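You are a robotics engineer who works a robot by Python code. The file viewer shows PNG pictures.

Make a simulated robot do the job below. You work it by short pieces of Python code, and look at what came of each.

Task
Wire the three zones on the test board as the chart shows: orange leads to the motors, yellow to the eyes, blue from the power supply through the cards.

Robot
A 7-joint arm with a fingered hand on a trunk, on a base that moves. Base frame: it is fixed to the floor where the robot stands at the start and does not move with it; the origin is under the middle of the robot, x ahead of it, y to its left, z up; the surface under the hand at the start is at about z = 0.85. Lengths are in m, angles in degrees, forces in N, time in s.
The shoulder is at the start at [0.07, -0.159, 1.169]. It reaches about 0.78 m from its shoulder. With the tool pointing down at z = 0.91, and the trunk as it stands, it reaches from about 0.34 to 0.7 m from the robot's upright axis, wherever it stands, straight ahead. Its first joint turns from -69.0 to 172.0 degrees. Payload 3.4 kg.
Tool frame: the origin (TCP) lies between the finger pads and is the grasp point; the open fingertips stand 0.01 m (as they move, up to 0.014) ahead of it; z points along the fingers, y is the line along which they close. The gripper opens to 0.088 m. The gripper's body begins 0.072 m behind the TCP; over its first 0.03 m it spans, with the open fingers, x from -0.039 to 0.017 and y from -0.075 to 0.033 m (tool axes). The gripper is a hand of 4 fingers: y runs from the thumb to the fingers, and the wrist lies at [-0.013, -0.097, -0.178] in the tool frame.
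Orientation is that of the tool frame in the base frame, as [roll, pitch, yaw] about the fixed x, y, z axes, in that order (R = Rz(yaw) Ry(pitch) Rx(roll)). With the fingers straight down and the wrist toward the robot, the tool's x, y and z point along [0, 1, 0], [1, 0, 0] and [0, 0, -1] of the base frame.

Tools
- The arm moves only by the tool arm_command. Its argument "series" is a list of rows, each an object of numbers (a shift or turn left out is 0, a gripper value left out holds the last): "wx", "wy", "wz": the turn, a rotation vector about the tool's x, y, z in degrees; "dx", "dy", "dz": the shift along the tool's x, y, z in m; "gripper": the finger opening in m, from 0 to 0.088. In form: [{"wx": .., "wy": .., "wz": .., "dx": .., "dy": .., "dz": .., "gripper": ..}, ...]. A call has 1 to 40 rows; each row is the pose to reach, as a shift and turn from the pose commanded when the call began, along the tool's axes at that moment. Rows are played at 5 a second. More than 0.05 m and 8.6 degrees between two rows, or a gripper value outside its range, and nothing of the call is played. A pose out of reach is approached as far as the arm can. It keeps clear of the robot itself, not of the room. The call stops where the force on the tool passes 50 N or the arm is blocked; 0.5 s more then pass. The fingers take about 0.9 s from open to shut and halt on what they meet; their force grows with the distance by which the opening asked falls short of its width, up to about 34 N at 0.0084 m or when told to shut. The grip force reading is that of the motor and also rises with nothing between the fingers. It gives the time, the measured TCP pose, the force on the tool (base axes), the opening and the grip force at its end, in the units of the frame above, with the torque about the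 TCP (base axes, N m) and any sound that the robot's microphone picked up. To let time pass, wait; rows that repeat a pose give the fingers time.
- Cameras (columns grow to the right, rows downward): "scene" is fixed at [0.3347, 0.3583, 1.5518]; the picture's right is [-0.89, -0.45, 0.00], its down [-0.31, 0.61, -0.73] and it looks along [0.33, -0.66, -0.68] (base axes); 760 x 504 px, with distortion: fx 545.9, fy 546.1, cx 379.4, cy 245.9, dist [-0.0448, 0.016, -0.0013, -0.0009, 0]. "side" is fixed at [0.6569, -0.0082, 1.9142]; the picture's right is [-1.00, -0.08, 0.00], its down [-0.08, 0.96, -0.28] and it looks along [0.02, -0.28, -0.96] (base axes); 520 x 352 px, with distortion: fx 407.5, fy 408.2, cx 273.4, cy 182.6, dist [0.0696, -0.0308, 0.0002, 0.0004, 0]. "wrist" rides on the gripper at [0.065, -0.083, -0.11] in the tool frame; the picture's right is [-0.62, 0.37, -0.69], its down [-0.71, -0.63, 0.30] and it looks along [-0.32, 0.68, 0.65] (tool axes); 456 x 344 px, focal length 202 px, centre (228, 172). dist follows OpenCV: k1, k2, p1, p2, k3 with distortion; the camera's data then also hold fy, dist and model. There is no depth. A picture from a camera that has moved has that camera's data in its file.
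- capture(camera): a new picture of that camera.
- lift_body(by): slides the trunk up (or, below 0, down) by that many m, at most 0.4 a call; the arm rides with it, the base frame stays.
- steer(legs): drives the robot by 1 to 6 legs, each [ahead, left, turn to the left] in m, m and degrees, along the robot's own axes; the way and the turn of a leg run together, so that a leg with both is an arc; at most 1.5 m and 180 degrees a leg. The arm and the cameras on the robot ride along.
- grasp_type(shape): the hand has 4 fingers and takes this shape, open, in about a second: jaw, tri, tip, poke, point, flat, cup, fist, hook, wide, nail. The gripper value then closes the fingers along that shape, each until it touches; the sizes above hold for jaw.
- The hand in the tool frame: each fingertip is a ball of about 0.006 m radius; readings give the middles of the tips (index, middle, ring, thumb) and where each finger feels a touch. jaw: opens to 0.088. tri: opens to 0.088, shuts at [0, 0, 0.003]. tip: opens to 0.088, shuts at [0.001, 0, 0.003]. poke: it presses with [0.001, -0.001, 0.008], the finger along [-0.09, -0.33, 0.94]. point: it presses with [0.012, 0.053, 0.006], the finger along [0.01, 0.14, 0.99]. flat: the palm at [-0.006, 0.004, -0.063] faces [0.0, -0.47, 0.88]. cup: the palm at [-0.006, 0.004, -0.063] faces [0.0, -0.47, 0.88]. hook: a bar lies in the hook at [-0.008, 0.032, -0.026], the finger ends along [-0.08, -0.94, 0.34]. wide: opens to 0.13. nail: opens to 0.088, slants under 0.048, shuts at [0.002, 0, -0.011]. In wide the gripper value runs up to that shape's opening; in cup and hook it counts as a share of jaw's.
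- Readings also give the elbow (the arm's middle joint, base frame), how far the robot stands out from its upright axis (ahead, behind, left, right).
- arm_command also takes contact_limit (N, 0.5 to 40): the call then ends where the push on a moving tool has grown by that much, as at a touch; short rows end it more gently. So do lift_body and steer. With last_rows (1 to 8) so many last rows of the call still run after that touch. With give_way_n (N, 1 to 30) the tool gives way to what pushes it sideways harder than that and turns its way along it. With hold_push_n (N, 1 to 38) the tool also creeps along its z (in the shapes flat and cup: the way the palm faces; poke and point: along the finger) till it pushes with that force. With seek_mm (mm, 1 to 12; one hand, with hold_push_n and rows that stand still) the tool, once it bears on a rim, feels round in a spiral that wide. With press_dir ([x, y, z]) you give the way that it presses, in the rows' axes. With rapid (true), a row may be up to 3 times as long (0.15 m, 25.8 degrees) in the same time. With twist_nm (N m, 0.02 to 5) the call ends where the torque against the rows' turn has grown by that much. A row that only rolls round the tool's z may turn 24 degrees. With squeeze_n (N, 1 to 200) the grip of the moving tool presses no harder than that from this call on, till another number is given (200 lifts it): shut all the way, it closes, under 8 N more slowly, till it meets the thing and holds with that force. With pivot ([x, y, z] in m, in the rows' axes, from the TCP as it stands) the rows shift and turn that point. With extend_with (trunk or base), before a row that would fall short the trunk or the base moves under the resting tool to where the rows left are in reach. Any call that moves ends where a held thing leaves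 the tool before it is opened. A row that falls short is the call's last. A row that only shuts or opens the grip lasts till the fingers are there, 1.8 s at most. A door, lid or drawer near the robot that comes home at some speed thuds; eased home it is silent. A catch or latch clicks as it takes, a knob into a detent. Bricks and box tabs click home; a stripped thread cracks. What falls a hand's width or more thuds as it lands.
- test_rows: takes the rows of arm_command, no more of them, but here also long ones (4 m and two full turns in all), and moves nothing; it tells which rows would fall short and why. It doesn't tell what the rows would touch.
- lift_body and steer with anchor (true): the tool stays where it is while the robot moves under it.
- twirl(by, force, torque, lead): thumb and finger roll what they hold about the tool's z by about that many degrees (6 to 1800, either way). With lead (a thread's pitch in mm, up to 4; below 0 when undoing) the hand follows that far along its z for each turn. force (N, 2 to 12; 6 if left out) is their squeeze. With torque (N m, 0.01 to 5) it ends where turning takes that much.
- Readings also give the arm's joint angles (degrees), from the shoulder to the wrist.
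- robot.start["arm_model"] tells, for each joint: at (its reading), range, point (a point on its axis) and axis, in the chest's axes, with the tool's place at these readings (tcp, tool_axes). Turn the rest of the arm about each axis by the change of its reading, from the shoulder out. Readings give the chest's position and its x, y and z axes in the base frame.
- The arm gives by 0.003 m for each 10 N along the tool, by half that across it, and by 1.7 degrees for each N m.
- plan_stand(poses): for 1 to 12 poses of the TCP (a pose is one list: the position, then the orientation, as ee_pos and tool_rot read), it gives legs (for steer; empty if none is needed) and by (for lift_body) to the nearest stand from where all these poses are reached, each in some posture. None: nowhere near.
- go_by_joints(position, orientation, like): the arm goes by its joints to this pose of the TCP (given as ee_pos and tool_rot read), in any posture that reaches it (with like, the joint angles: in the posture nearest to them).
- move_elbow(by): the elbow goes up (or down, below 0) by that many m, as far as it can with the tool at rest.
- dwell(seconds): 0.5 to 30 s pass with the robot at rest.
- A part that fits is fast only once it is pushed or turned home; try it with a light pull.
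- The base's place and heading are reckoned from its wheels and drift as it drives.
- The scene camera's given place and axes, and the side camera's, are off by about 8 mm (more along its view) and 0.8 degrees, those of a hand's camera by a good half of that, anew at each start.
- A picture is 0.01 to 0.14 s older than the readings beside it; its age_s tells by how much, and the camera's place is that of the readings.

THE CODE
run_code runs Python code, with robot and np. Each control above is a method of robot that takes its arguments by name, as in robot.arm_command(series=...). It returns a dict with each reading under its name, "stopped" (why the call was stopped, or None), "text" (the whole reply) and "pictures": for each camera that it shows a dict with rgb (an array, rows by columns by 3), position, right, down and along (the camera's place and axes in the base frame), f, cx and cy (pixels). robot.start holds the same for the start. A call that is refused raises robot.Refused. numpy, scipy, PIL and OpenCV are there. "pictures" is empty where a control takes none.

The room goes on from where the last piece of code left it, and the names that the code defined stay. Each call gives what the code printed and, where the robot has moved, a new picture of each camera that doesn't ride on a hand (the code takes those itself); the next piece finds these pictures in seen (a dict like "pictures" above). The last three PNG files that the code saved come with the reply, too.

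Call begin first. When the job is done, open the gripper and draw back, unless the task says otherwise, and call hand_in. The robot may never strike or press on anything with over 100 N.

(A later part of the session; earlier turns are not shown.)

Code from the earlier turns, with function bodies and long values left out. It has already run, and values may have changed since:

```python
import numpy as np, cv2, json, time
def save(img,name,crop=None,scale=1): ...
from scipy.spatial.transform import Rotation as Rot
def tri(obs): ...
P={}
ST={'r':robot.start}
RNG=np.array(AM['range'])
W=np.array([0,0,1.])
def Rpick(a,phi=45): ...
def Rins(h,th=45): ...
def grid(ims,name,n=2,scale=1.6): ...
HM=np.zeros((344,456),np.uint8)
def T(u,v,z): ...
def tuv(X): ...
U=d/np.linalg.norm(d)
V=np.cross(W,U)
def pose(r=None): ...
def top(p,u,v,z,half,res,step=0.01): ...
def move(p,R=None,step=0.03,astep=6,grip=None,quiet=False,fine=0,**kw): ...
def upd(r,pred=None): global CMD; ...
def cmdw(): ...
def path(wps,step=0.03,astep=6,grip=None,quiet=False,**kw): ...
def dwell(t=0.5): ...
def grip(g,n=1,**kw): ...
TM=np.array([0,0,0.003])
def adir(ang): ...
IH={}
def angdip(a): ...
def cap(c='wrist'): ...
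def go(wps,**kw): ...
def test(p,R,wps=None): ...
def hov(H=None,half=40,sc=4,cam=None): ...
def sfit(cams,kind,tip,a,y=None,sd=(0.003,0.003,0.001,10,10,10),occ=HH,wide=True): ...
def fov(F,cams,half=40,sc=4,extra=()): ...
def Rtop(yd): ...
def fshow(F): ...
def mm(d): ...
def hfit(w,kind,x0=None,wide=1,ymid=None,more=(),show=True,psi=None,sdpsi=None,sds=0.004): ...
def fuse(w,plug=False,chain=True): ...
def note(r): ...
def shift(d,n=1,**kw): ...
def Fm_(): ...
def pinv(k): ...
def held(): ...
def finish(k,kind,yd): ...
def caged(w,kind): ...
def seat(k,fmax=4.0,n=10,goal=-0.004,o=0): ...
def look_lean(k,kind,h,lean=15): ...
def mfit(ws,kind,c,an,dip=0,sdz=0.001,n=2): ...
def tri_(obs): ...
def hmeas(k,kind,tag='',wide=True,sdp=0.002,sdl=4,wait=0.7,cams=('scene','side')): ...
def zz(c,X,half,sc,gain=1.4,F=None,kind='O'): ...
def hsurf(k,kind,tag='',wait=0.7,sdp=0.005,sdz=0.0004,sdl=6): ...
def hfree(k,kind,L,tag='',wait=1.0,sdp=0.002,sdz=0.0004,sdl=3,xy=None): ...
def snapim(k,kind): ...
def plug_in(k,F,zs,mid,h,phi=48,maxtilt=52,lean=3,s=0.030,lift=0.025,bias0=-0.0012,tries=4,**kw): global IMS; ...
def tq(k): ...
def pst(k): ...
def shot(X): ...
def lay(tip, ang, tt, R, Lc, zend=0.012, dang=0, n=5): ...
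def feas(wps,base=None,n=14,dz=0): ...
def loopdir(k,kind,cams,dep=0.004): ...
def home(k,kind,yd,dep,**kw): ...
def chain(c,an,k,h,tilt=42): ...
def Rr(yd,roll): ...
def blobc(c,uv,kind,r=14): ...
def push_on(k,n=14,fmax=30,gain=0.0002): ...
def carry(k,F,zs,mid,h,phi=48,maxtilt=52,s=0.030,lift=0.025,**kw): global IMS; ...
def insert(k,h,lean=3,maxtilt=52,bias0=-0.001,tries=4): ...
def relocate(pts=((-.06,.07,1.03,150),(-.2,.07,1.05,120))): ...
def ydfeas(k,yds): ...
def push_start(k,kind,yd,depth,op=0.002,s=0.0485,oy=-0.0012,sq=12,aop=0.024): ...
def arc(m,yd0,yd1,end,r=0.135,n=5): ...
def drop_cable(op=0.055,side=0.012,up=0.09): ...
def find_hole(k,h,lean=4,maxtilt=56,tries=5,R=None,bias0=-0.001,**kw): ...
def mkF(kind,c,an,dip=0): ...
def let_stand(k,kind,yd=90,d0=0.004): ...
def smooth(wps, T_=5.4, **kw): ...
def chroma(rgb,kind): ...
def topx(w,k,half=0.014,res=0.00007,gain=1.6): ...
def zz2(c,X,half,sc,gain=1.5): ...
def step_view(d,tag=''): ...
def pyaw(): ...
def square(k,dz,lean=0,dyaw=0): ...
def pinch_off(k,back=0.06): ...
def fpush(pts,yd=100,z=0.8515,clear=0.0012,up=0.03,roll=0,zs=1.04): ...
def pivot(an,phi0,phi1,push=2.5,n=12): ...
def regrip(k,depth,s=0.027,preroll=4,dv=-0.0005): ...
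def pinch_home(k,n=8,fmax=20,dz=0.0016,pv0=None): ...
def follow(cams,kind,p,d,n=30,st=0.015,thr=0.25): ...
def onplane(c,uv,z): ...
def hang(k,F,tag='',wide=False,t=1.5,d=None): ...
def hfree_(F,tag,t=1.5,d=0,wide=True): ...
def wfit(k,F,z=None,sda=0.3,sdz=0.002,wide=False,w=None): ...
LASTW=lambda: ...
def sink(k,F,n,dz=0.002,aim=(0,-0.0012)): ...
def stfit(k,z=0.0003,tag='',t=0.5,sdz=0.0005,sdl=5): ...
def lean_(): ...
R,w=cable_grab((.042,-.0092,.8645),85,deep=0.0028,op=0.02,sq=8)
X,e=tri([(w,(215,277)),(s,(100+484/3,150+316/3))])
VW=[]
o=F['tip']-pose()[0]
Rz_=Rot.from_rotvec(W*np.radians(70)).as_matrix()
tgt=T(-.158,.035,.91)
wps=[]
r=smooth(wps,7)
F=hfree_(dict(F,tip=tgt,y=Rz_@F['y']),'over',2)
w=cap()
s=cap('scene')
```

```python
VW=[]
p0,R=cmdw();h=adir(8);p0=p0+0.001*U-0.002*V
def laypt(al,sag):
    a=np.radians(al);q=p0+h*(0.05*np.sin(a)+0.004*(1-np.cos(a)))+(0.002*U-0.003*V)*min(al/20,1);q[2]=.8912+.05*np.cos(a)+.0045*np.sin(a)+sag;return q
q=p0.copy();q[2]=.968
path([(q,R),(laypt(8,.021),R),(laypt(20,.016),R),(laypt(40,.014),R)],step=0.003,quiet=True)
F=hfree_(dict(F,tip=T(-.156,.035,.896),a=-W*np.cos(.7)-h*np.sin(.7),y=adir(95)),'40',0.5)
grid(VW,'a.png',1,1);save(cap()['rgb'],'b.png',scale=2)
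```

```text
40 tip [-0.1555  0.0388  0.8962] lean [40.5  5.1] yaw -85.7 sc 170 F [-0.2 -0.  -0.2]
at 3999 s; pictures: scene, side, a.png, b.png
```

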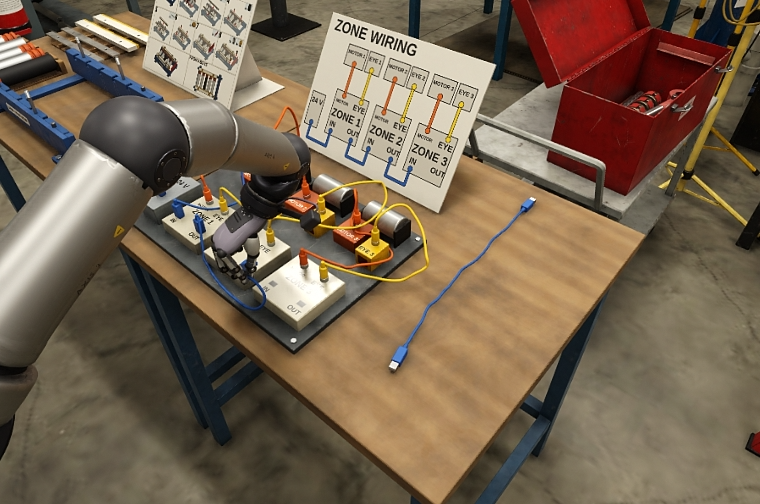

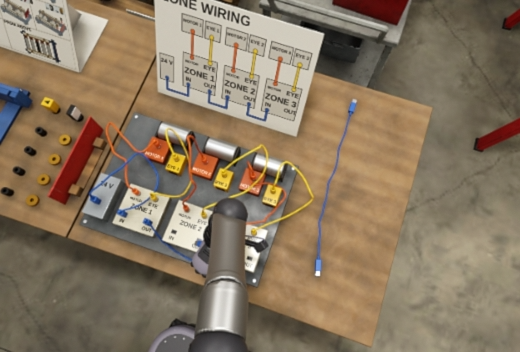

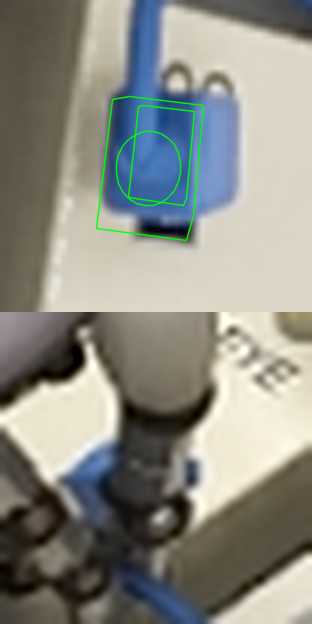

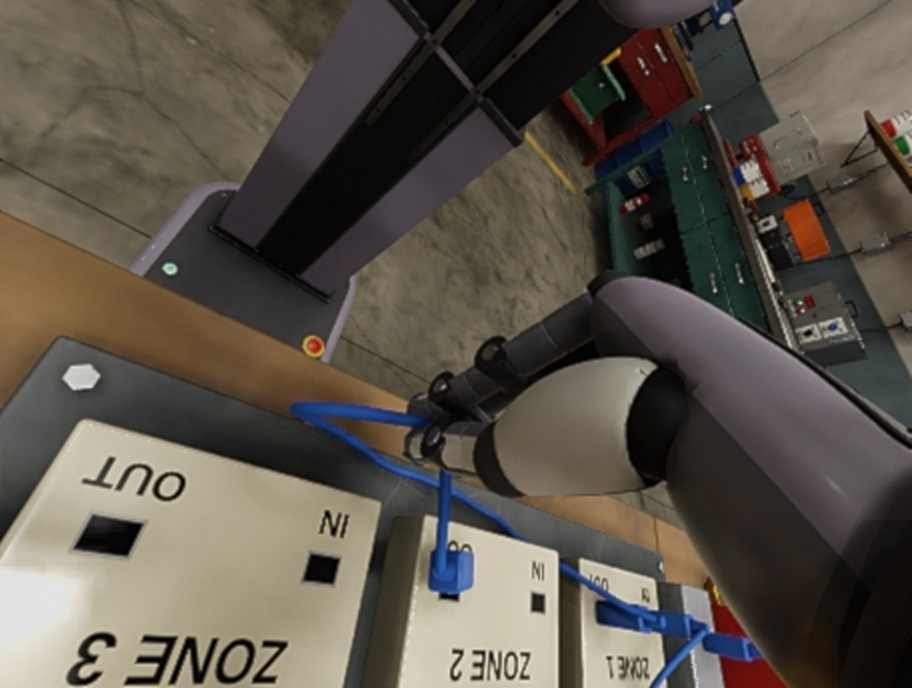

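```python
VW=[]
path([(laypt(60,.013),R),(laypt(75,.012),R),(laypt(86,.011),R)],step=0.003,quiet=True);note(dwell(.5));w=fuse(cap(),chain=False);print(w['ks'])
F=mfit([w],'B',(-.132,.038,.897),-172,sdz=0.001)
save(top(w,-.125,.04,.897,0.05,0.00018),'a.png');save(fov(F,[w],40,6),'b.png')
```

```text
['Z2I', 'Z3I', 'Z3O']
B centre [-0.1368  0.0412  0.8949] ang/dip [-168.    -5.8] y [-0.21  0.98  0.03] sc 83 sg [1.3 0.4 0.8 0.7 1.1 2.6]
at 4002 s; pictures: scene, side, a.png, b.png
```

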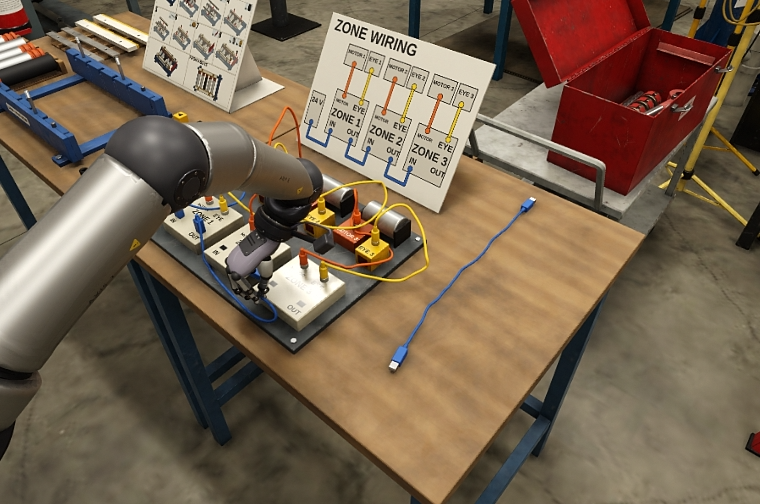

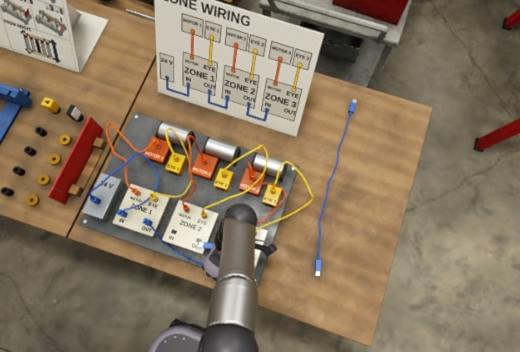

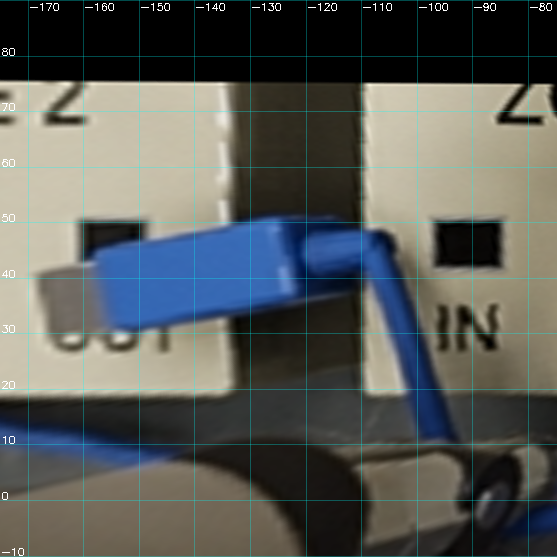

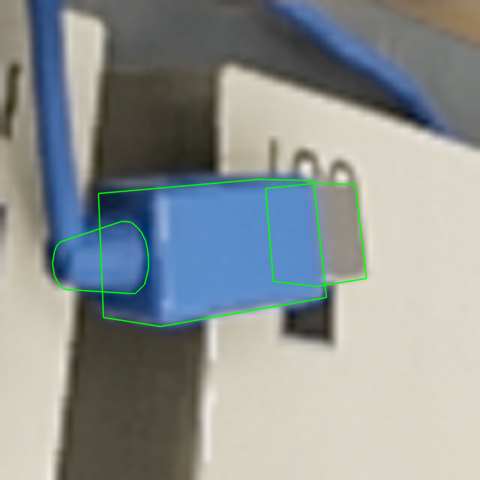

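```python
shift(0.005*W,3);shift(0.0125*adir(3),8);shift(-0.011*W,6);note(dwell(.5));w=fuse(cap(),chain=False);print(w['ks'],tuv(pose()[0]),np.round(Fm_(),1))
F=mfit([w],'B',(-.126,.041,.8967),-170,sdz=0.0003)
save(top(w,-.125,.04,.8912,0.05,0.00018),'a.png');save(fov(F,[w],40,6),'b.png')
```

```text
['Z2I', 'Z2O', 'Z3O'] [-0.0638  0.0013  0.9058] [ 0.1 -0.2 -0. ]
B centre [-0.1232  0.0398  0.897 ] ang/dip [-163.2    0.7] y [-0.29  0.96  0.01] sc 69 sg [0.9 0.5 0.3 0.8 1.  2.6]
at 4008 s; pictures: scene, side, a.png, b.png
```

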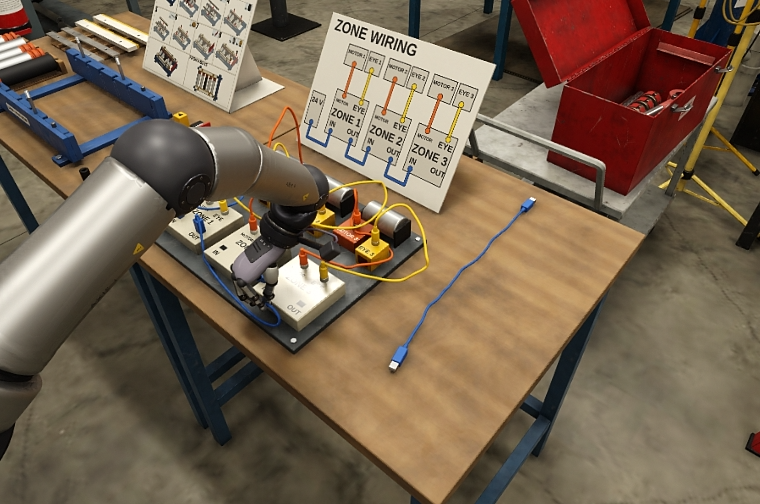

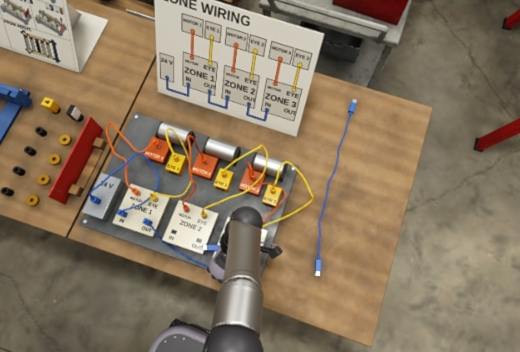

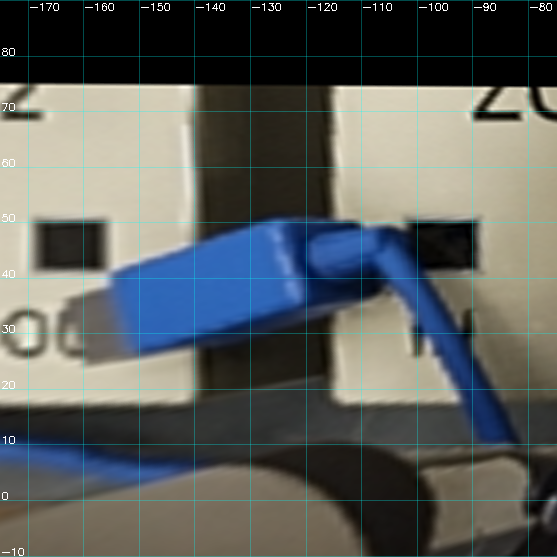

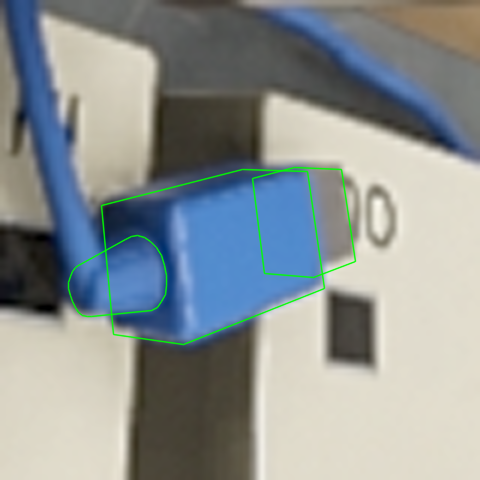

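```python
shift(-0.003*W-0.002*U,2)
for g in(0.005,0.012,0.024): note(grip(g,3))
note(dwell(.5));a=cap();print(np.round(Fm_(),1));shift(0.03*W,6,contact_limit=2);note(dwell(.5));b=cap();print(caged(b,'B'));shift(0.04*W,5,contact_limit=2);note(dwell(.5));w=fuse(cap(),chain=False)
grid([a['rgb'],b['rgb'],w['rgb']],'a.png',3,1.1);save(top(w,-.14,.02,.8967,(0.12,0.06),0.00025),'b.png')
```

```text
[0.2 0.1 0.4]
78
at 4017 s; pictures: scene, side, a.png, b.png
```

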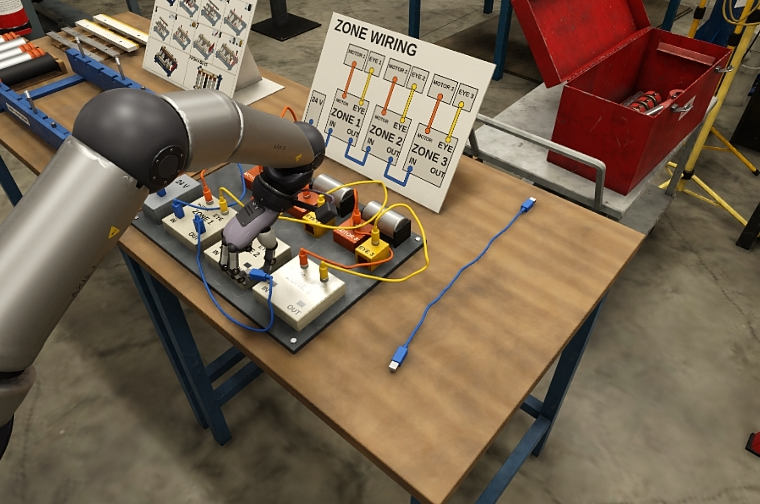

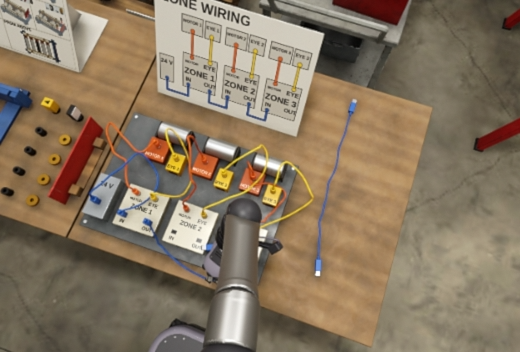

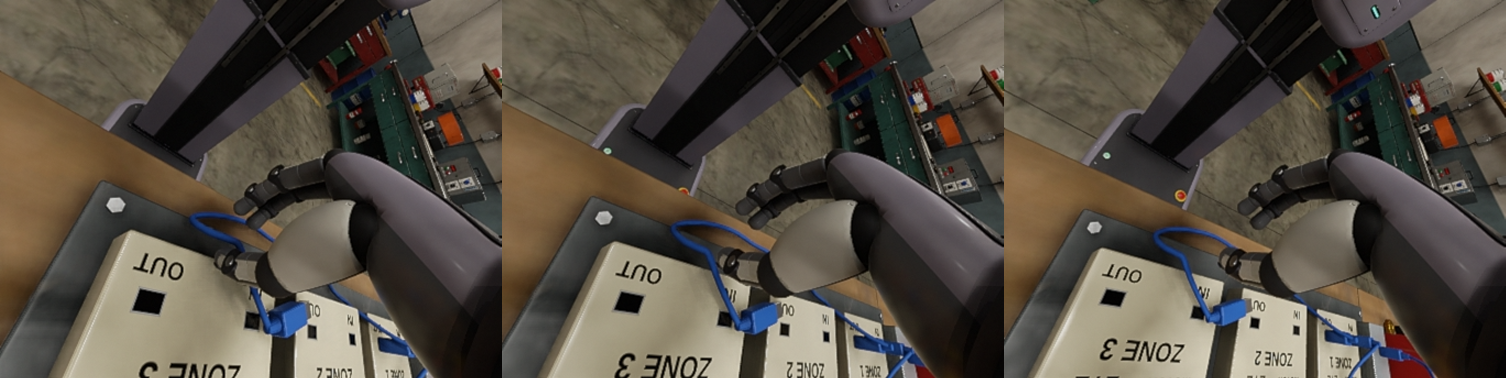

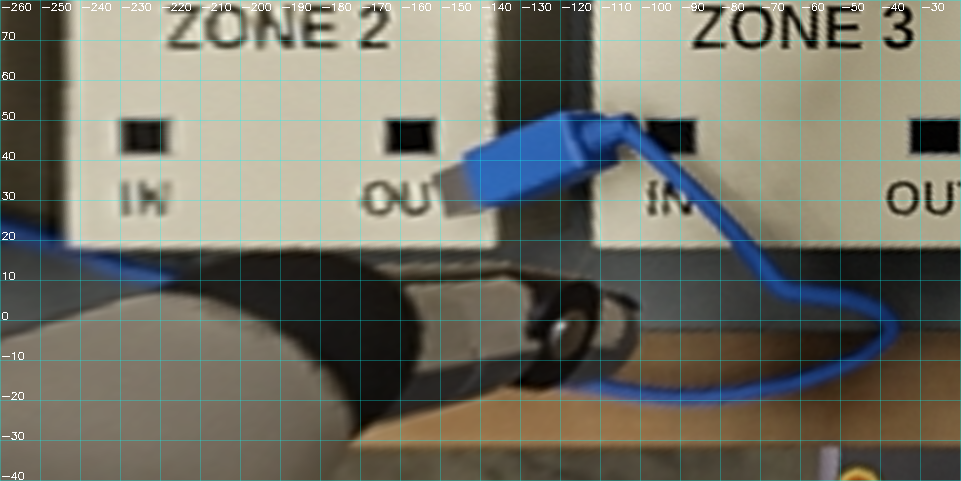

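```python
k='Z2I'
F=mfit([w],'B',(-.123,.040,.8967),-160,sdz=0.0003);an=angdip(F['a'])[0]
ch=chain(tuv(F['c']),an,k,90)
pre=[(T(-.07,.0,1.01),Rtop(250)),(T(-.08,.01,1.01),Rtop(180)),(T(-.10,.03,.99),Rpick(adir(an),20))]
t=test(None,None,pre+ch);print(t)
if t.startswith('every'):
    go(pre,quiet=True);upd(robot.grasp_type(shape='tip'));grip(0.021,2);go(ch[:1],quiet=True);dwell(.5);w=fuse(cap(),chain=False);print(w['ks'],ST['r']['joint angles'])
    F=mfit([w],'B',tuv(F['c']),an,sdz=0.0005);save(fov(F,[w],45,6),'a.png');save(w['rgb'],'b.png',scale=2)
```

```text
B centre [-0.1235  0.0402  0.8989] ang/dip [-158.4    4.9] y [-0.36  0.93 -0.06] sc 125 sg [0.8 0.5 0.3 0.8 1.5 2.1]
every row is in reach
['Z2I', 'Z2O'] [123.1, 18.8, 17.5, 102.7, 78.1, -32.0, -88.9]
B centre [-0.1285  0.0373  0.8997] ang/dip [-150.4    2.1] y [-0.49  0.87 -0.01] sc 51 sg [0.7 0.6 0.5 2.4 3.4 4. ]
at 4028 s; pictures: scene, side, a.png, b.png
```

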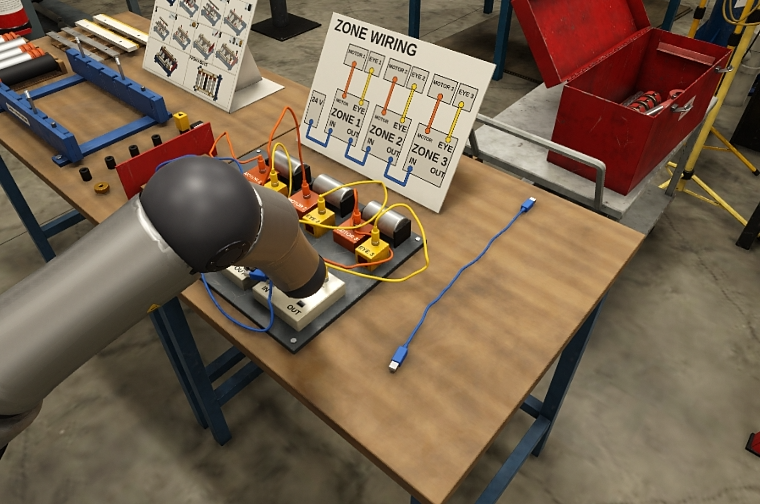

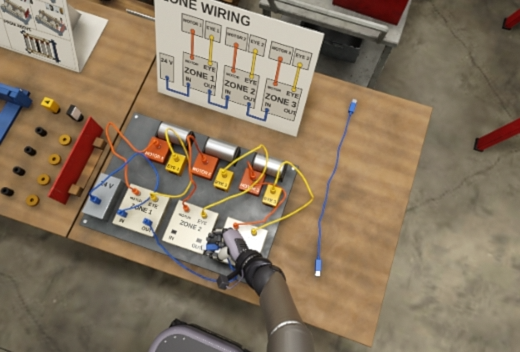

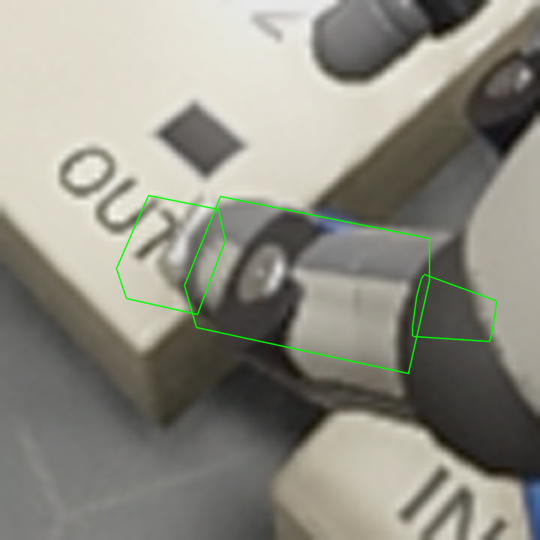

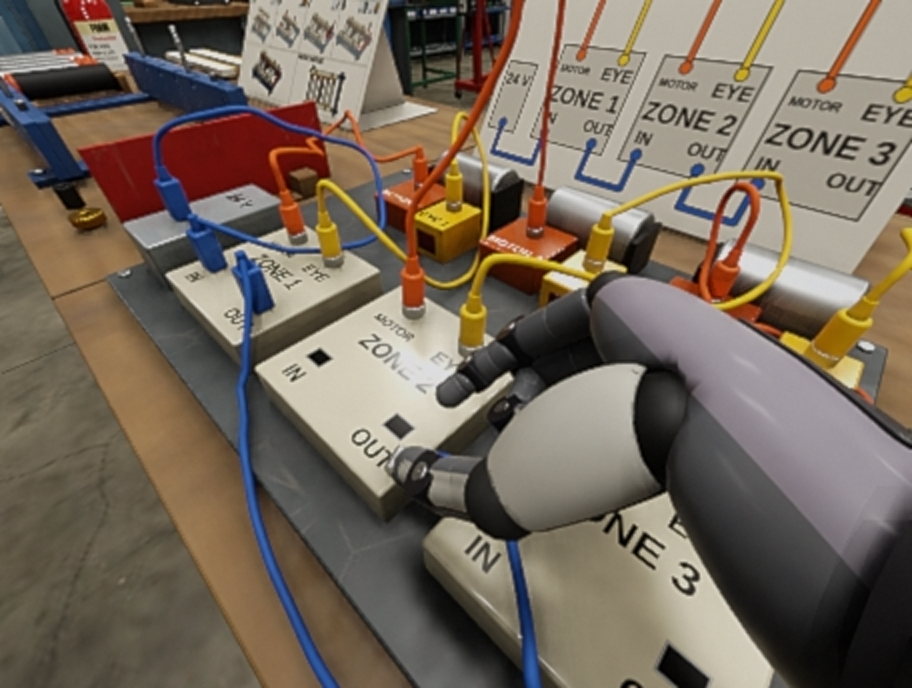

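```python
F=mkF('B',(-.1235,.0402,.898),-158.4,2)
R=Rpick(adir(-158.4),46);g=F['c']-R@TM
r=move(g+0.011*W,R,step=0.005,contact_limit=2);note(dwell(.5));w=fuse(cap(),chain=False);print(w['ks'],ST['r'].get('touch'),np.round(Fm_(),1))
F=mfit([w],'B',tuv(F['c']),-158.4,2,sdz=0.0008);save(fov(F,[w],45,6),'a.png');save(w['rgb'],'b.png',scale=2)
p,Rm=w['tool'];print(mm(F['c']-(p+Rm@TM)))
```

```text
e 2.4mm 0.2deg t 4030.0 uvz [-0.1236  0.0421  0.9114] Fuvw [1.  0.4 0.3] w 0.0217 gf 0.0 q [120  19  19 101  80 -30 -93]   {}
['Z2I', 'Z2O'] None [-0.3 -0.2  0.3]
B centre [-0.1228  0.0406  0.8987] ang/dip [-157.1    2.9] y [-0.39  0.92 -0.04] sc 89 sg [0.6 0.4 0.8 1.8 2.5 2.4]
[ 2.8  0.1 -9.8]
at 4031 s; pictures: scene, side, a.png, b.png
```

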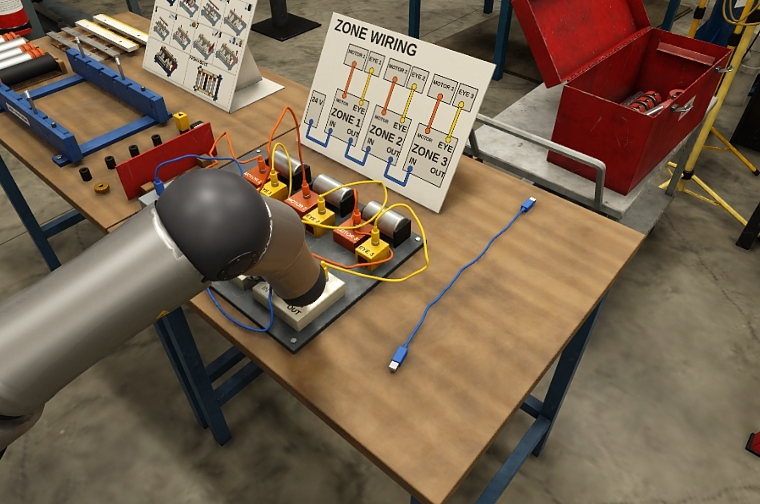

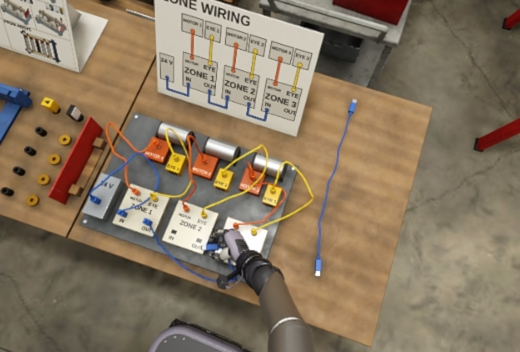

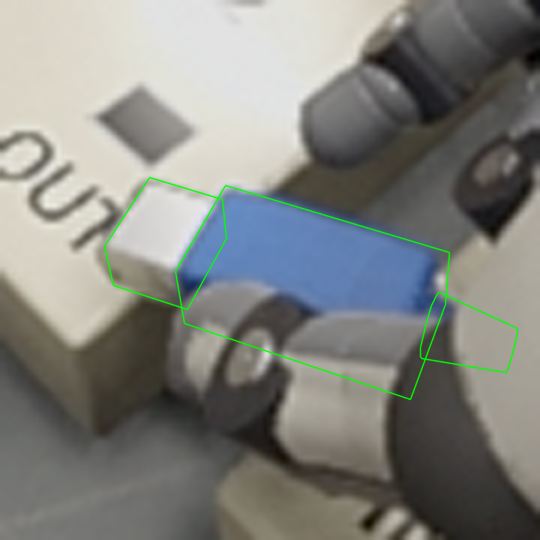

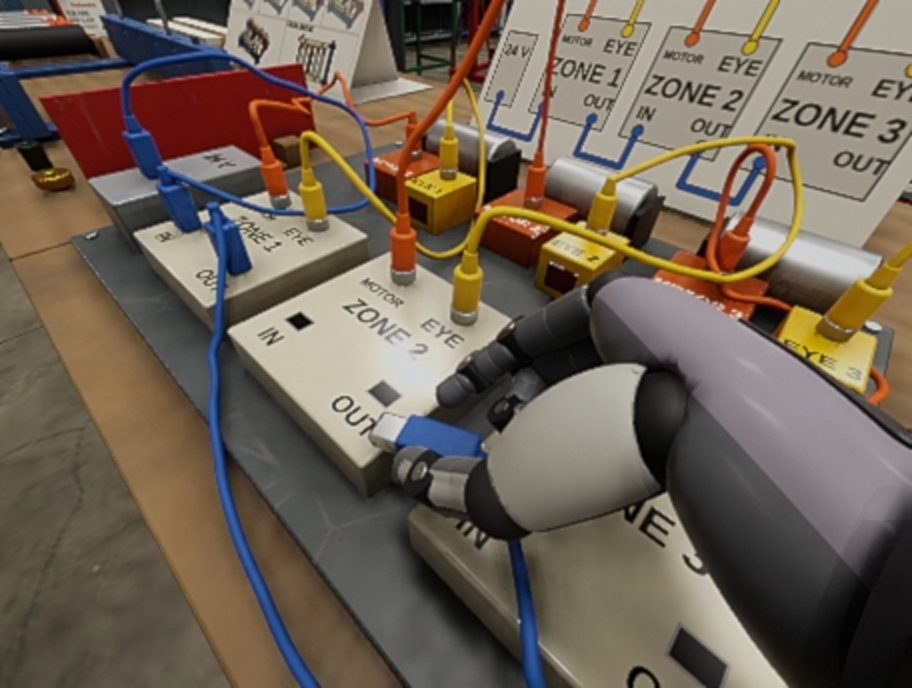

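```python
d=F['c']-F['a']*0.001-(p+Rm@TM);d[2]=0.8978-(p+Rm@TM)[2]
shift(d*[1,1,0.4],3);r=shift(d*[0,0,0.6],5,contact_limit=1.5);note(dwell(.5));w=fuse(cap(),chain=False);p,Rm=w['tool']
print(r['stopped'],ST['r'].get('touch'),np.round(Fm_(),1),'pinch',tuv(p+Rm@TM))
F=mfit([w],'B',tuv(F['c']),-158,2,sdz=0.0008);print('lat %.1f'%((F['c']-p)@Rm[:,1]*1e3),mm(F['c']-(p+Rm@TM)));save(fov(F,[w],45,6),'a.png')
```

```text
None [None, None, None, [-0.0044, -0.0193, 0.0092]] [ 0.1 -0.2  1.1] pinch [-0.1202  0.0396  0.8981]
B centre [-0.1224  0.0403  0.8991] ang/dip [-156.9    2.6] y [-0.39  0.92 -0.03] sc 119 sg [0.6 0.4 0.7 1.3 2.1 1.6]
lat 1.5 [-2.2  0.7  0.9]
at 4033 s; pictures: scene, side, a.png
```

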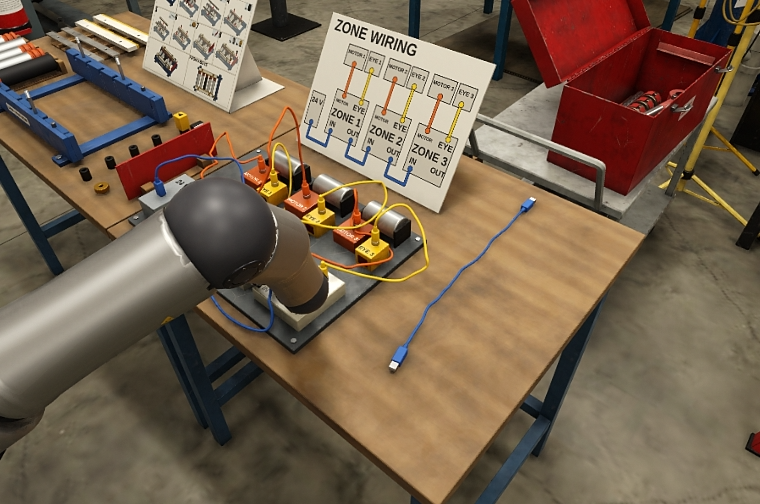

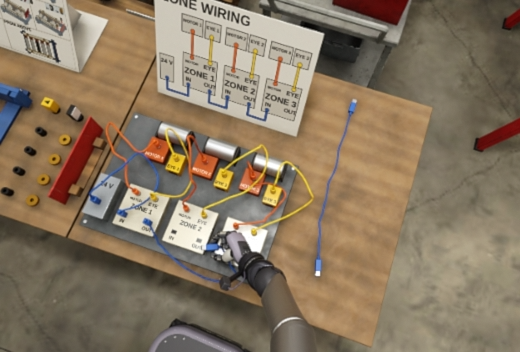

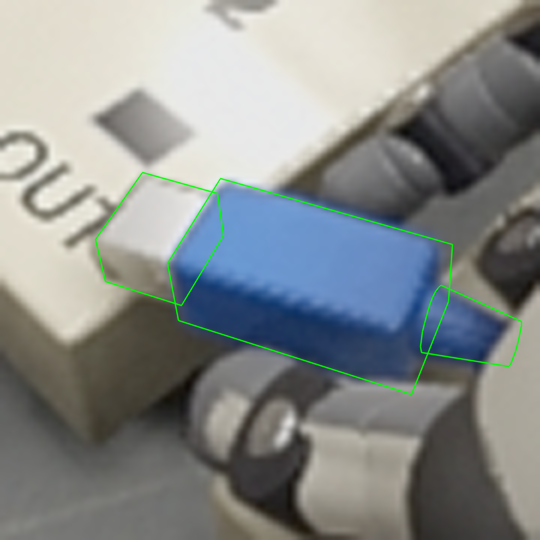

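```python
shift(0.0006*W+0.0013*Rm[:,1]+0.0005*F['a'],2);note(dwell(.5));print(ST['r'].get('touch'),np.round(Fm_(),1))
r=grip(0.0,3,squeeze_n=7);a=Rm.T@F['a'];IH.update(psi0=0,sdpsi=2.5)
def tips_(): return np.round(np.array(ST['r']['fingertips'])[[0,3]]*1e3,1).tolist()
note(dwell(.5));hfit(cap(),'B',[.026,0,np.degrees(np.arctan2(a[0],a[2])),0,0,0],wide=1);print(tips_(),ST['r'].get('touch'));ims=[hov()]
grip(0.0,1,squeeze_n=11);shift(0.012*W,4);note(dwell(.5));hfit(cap(),'B');print(tips_(),np.round(Fm_(),1));ims.append(hov())
grid(ims,'a.png',2,1.5)
```

```text
None [ 0.5  0.3 -0.2]
hand [26.1  1.  41.4 -1.7  0.1 -0.1] sc 97
[[1.3, 10.0, 3.0], [0.5, -13.6, 2.2]] [[0.001, 0.0069, 0.0028], None, None, [-0.0006, -0.0081, 0.0015]]
hand [27.8  1.2 38.2 -2.3  0.   0.2] sc 96
[[1.0, 9.5, 3.4], [0.8, -11.6, 2.2]] [ 0.2  0.2 -0. ]
at 4039 s; pictures: scene, side, a.png
```

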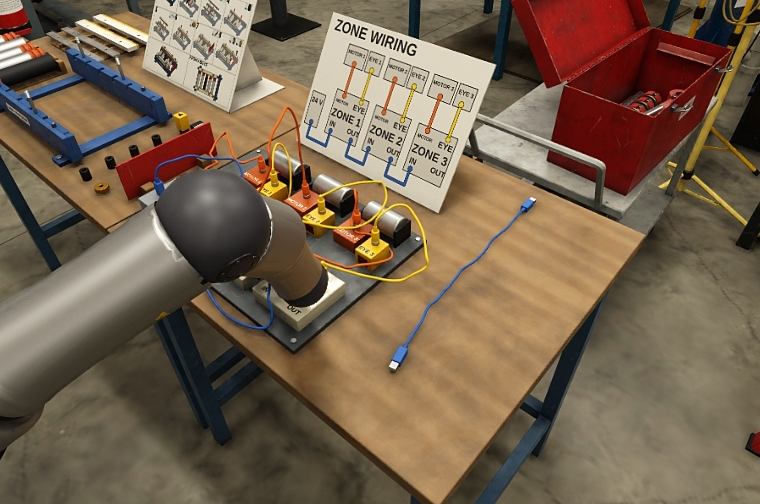

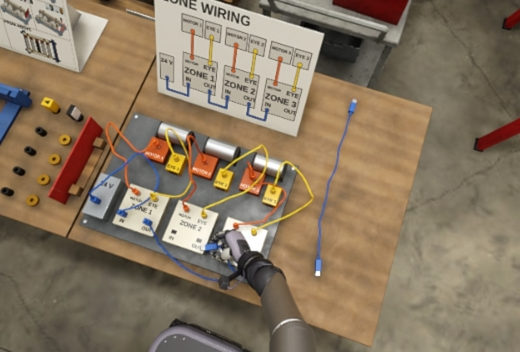

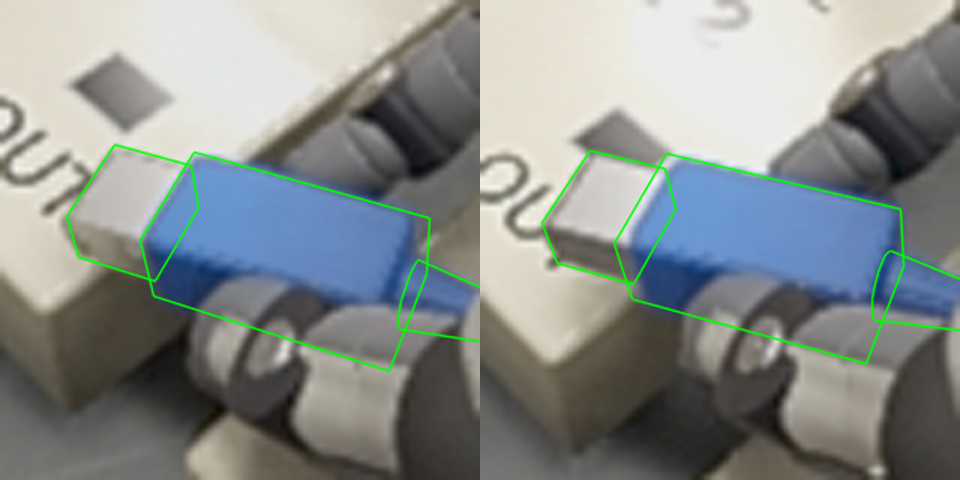

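```python
grip(0.0,1,squeeze_n=13);ims=[]
wps=[(T(-.135,.04,.945),Rpick(adir(-155),42)),(T(-.17,.04,.965),Rpick(adir(-135),20)),(T(-.20,.04,.965),Rpick(adir(-112),-10)),(P[k]+0.06*W,Rins(adir(90),38))]
print(test(None,None,wps))
for q in wps:
    go([q],quiet=True,step=0.012,astep=5);note(dwell(.5));hfit(cap(),'B');print(tips_(),np.round(Fm_(),1),held());ims.append(hov())
    if not held() or abs(IH['h'][1])>0.003 or not 22<IH['h'][2]<60: break
grid(ims,'a.png',4,1.1);save(cap()['rgb'],'b.png',scale=2)
```

```text
every row is in reach
hand [28.6  1.5 44.3 -1.7  0.   0.2] sc 134
[[2.3, 9.8, 2.8], [2.9, -11.6, 1.6]] [ 0.3 -0.2 -0.5] True
hand [28.7  1.4 43.9 -0.8  0.  -1.2] sc 137
[[2.3, 9.8, 2.8], [2.9, -11.6, 1.6]] [ 0.1 -0.2  0.7] True
hand [28.8  1.3 43.2 -1.1  0.  -4.6] sc 135
[[2.3, 9.8, 2.8], [2.9, -11.6, 1.6]] [-0.3  0.1 -0.7] True
hand [28.   1.6 43.4 -2.4  0.  -4.5] sc 90
[[2.3, 9.8, 2.8], [2.9, -11.6, 1.6]] [-0.  -0.3 -0.1] True
at 4049 s; pictures: scene, side, a.png, b.png
```

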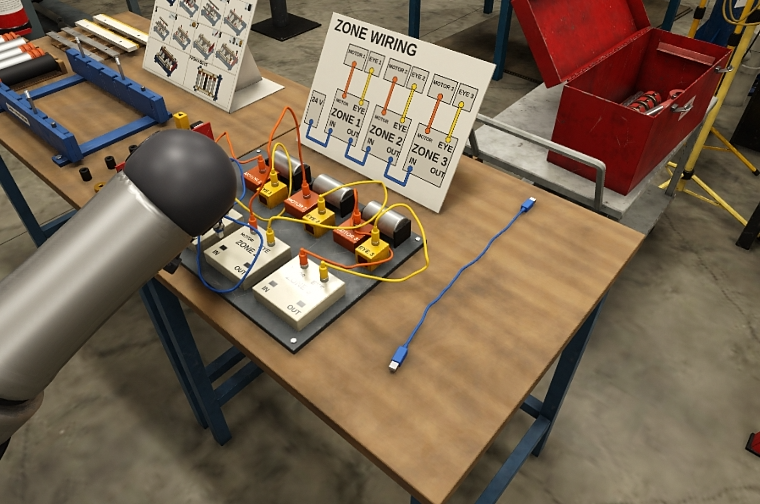

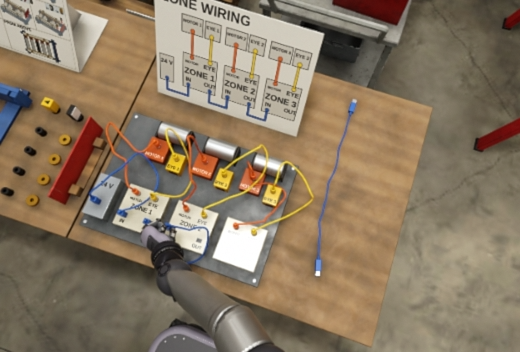

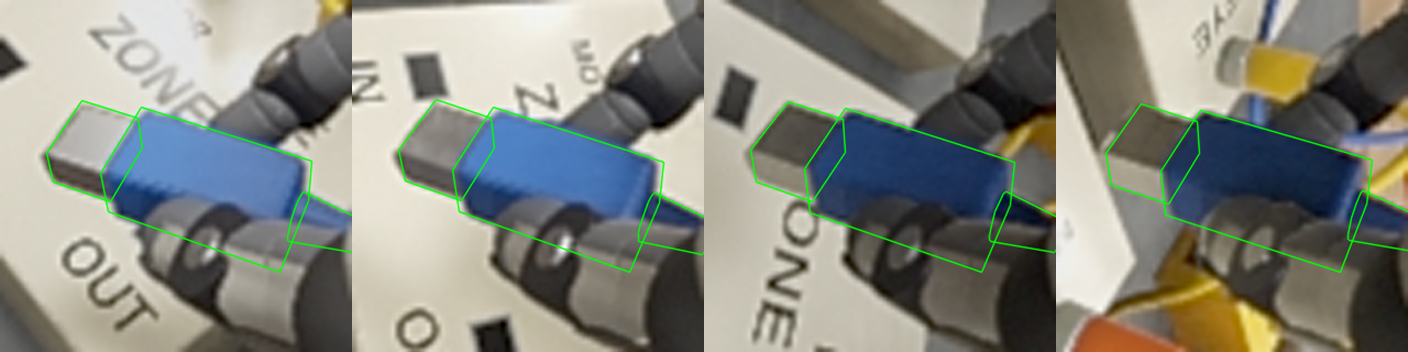

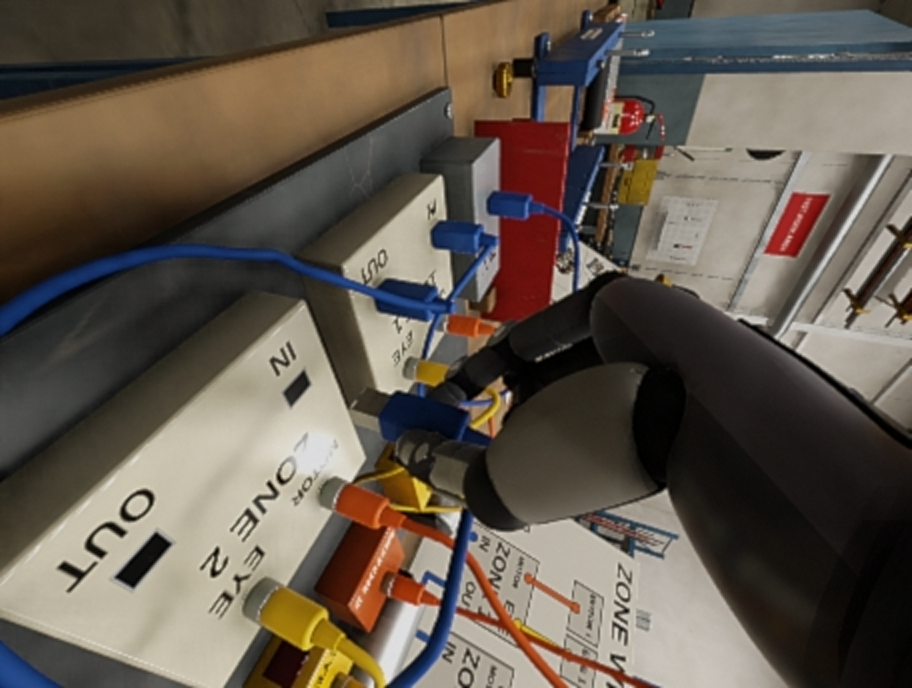

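```python
VW=[]
print(square(k,0.012));e=step_view(np.zeros(3),'sq');print('yaw',pyaw())
aim=0.0004*U-0.0006*V
for z in(0.006,0.003):
    e=step_view(aim+z*W-e,'al');print('yaw',pyaw())
e=step_view((aim-e)*[1,1,0],'al')
grid(VW,'a.png',4,0.9)
```

```text
94.46394503545815
 sq    tip [-0.5  1.2 13. ] lean [0. 1.] h [28.2  1.7 44.  -2.3 -3.6] sc98 F [ 0.3  0.3 -0. ] gf 13.2 2 ncc0.00
yaw 0.7402689228964334
 al    tip [-2.2  0.3  4.5] lean [ 2. -3.] h [29.3  1.6 40.6 -0.2 -3.4] sc111 F [ 0.  -0.2  0.3] gf 13.4 1 ncc0.00
yaw 0.9374413079162025
 al    tip [ 1.1 -1.1  2.6] lean [ 2. -1.] h [29.8  1.5 42.4 -1.  -3.4] sc112 F [-0.1 -0.3 -0.3] gf 13.2 1 ncc0.00
yaw 1.035544955324582
 al    tip [ 0.4 -1.5  1.9] lean [ 1. -1.] h [29.8  1.5 42.4 -1.2 -3.8] sc115 F [-0.2  0.   0.1] gf 12.7 1 ncc0.00
at 4054 s; pictures: scene, side, a.png
```

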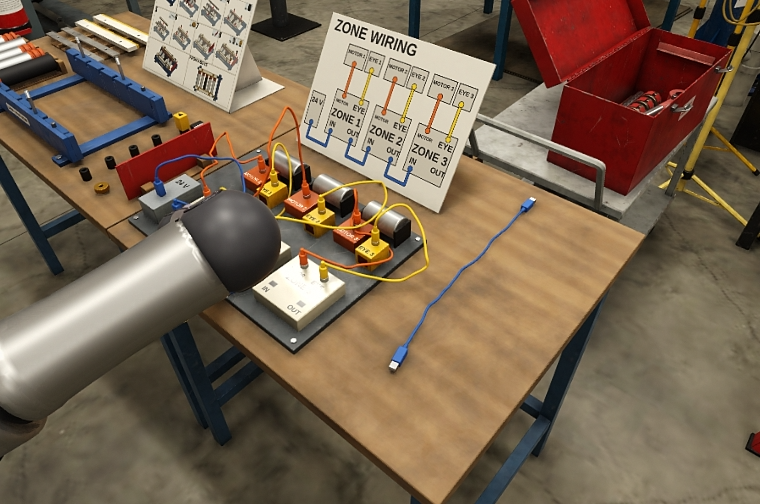

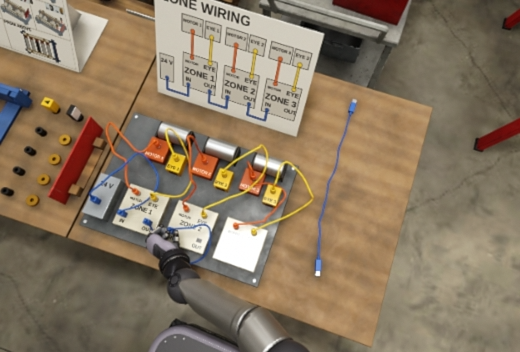

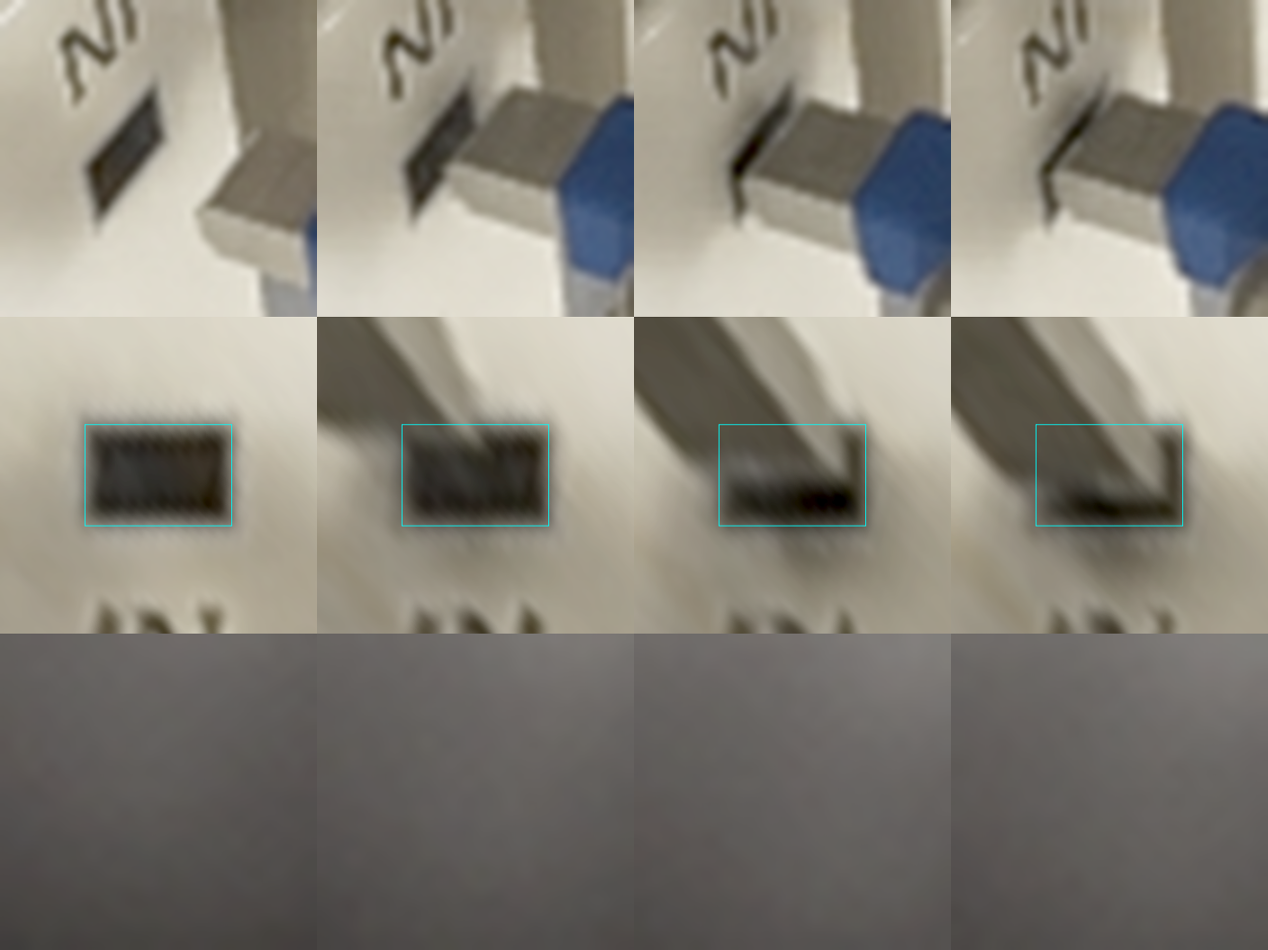

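```python
VW=[]
grip(0.0,1,squeeze_n=9)
e=step_view(0.0007*V-0.0012*W,'dn');print(mm(pinv(k)))
for i in range(4):
    if Fm_()[2]>5: break
    e=step_view(-0.0015*W,'dn');print(mm(pinv(k)))
    if Fm_()[2]>1.5 and e[2]>-0.0012: break
grid([v[:704] for v in VW],'a.png',len(VW),0.85)
```

```text
dn    tip [ 0.4 -0.7  0.2] lean [3. 1.] h [30.1  0.1 44.5  0.2 -6.7] sc132 F [ 0.4 -0.1  0. ] gf 9.2 1 ncc0.00
[ 1.8 -0.  30.3]
 dn    tip [-0.4  0.3 -0.4] lean [ 1. -0.] h [30.  -0.4 43.4 -1.  -4.6] sc140 F [ 0.1 -0.3 -0. ] gf 8.9 1 ncc0.00
[ 0.3  0.3 29.6]
 dn    tip [-0.9  0.9 -0.5] lean [ 2. -1.] h [29.6 -0.6 42.2 -0.3 -3.1] sc135 F [0.4 0.1 2.2] gf 8.7 1 ncc0.00
[ 0.3  0.3 29.1]
at 4058 s; pictures: scene, side, a.png
```

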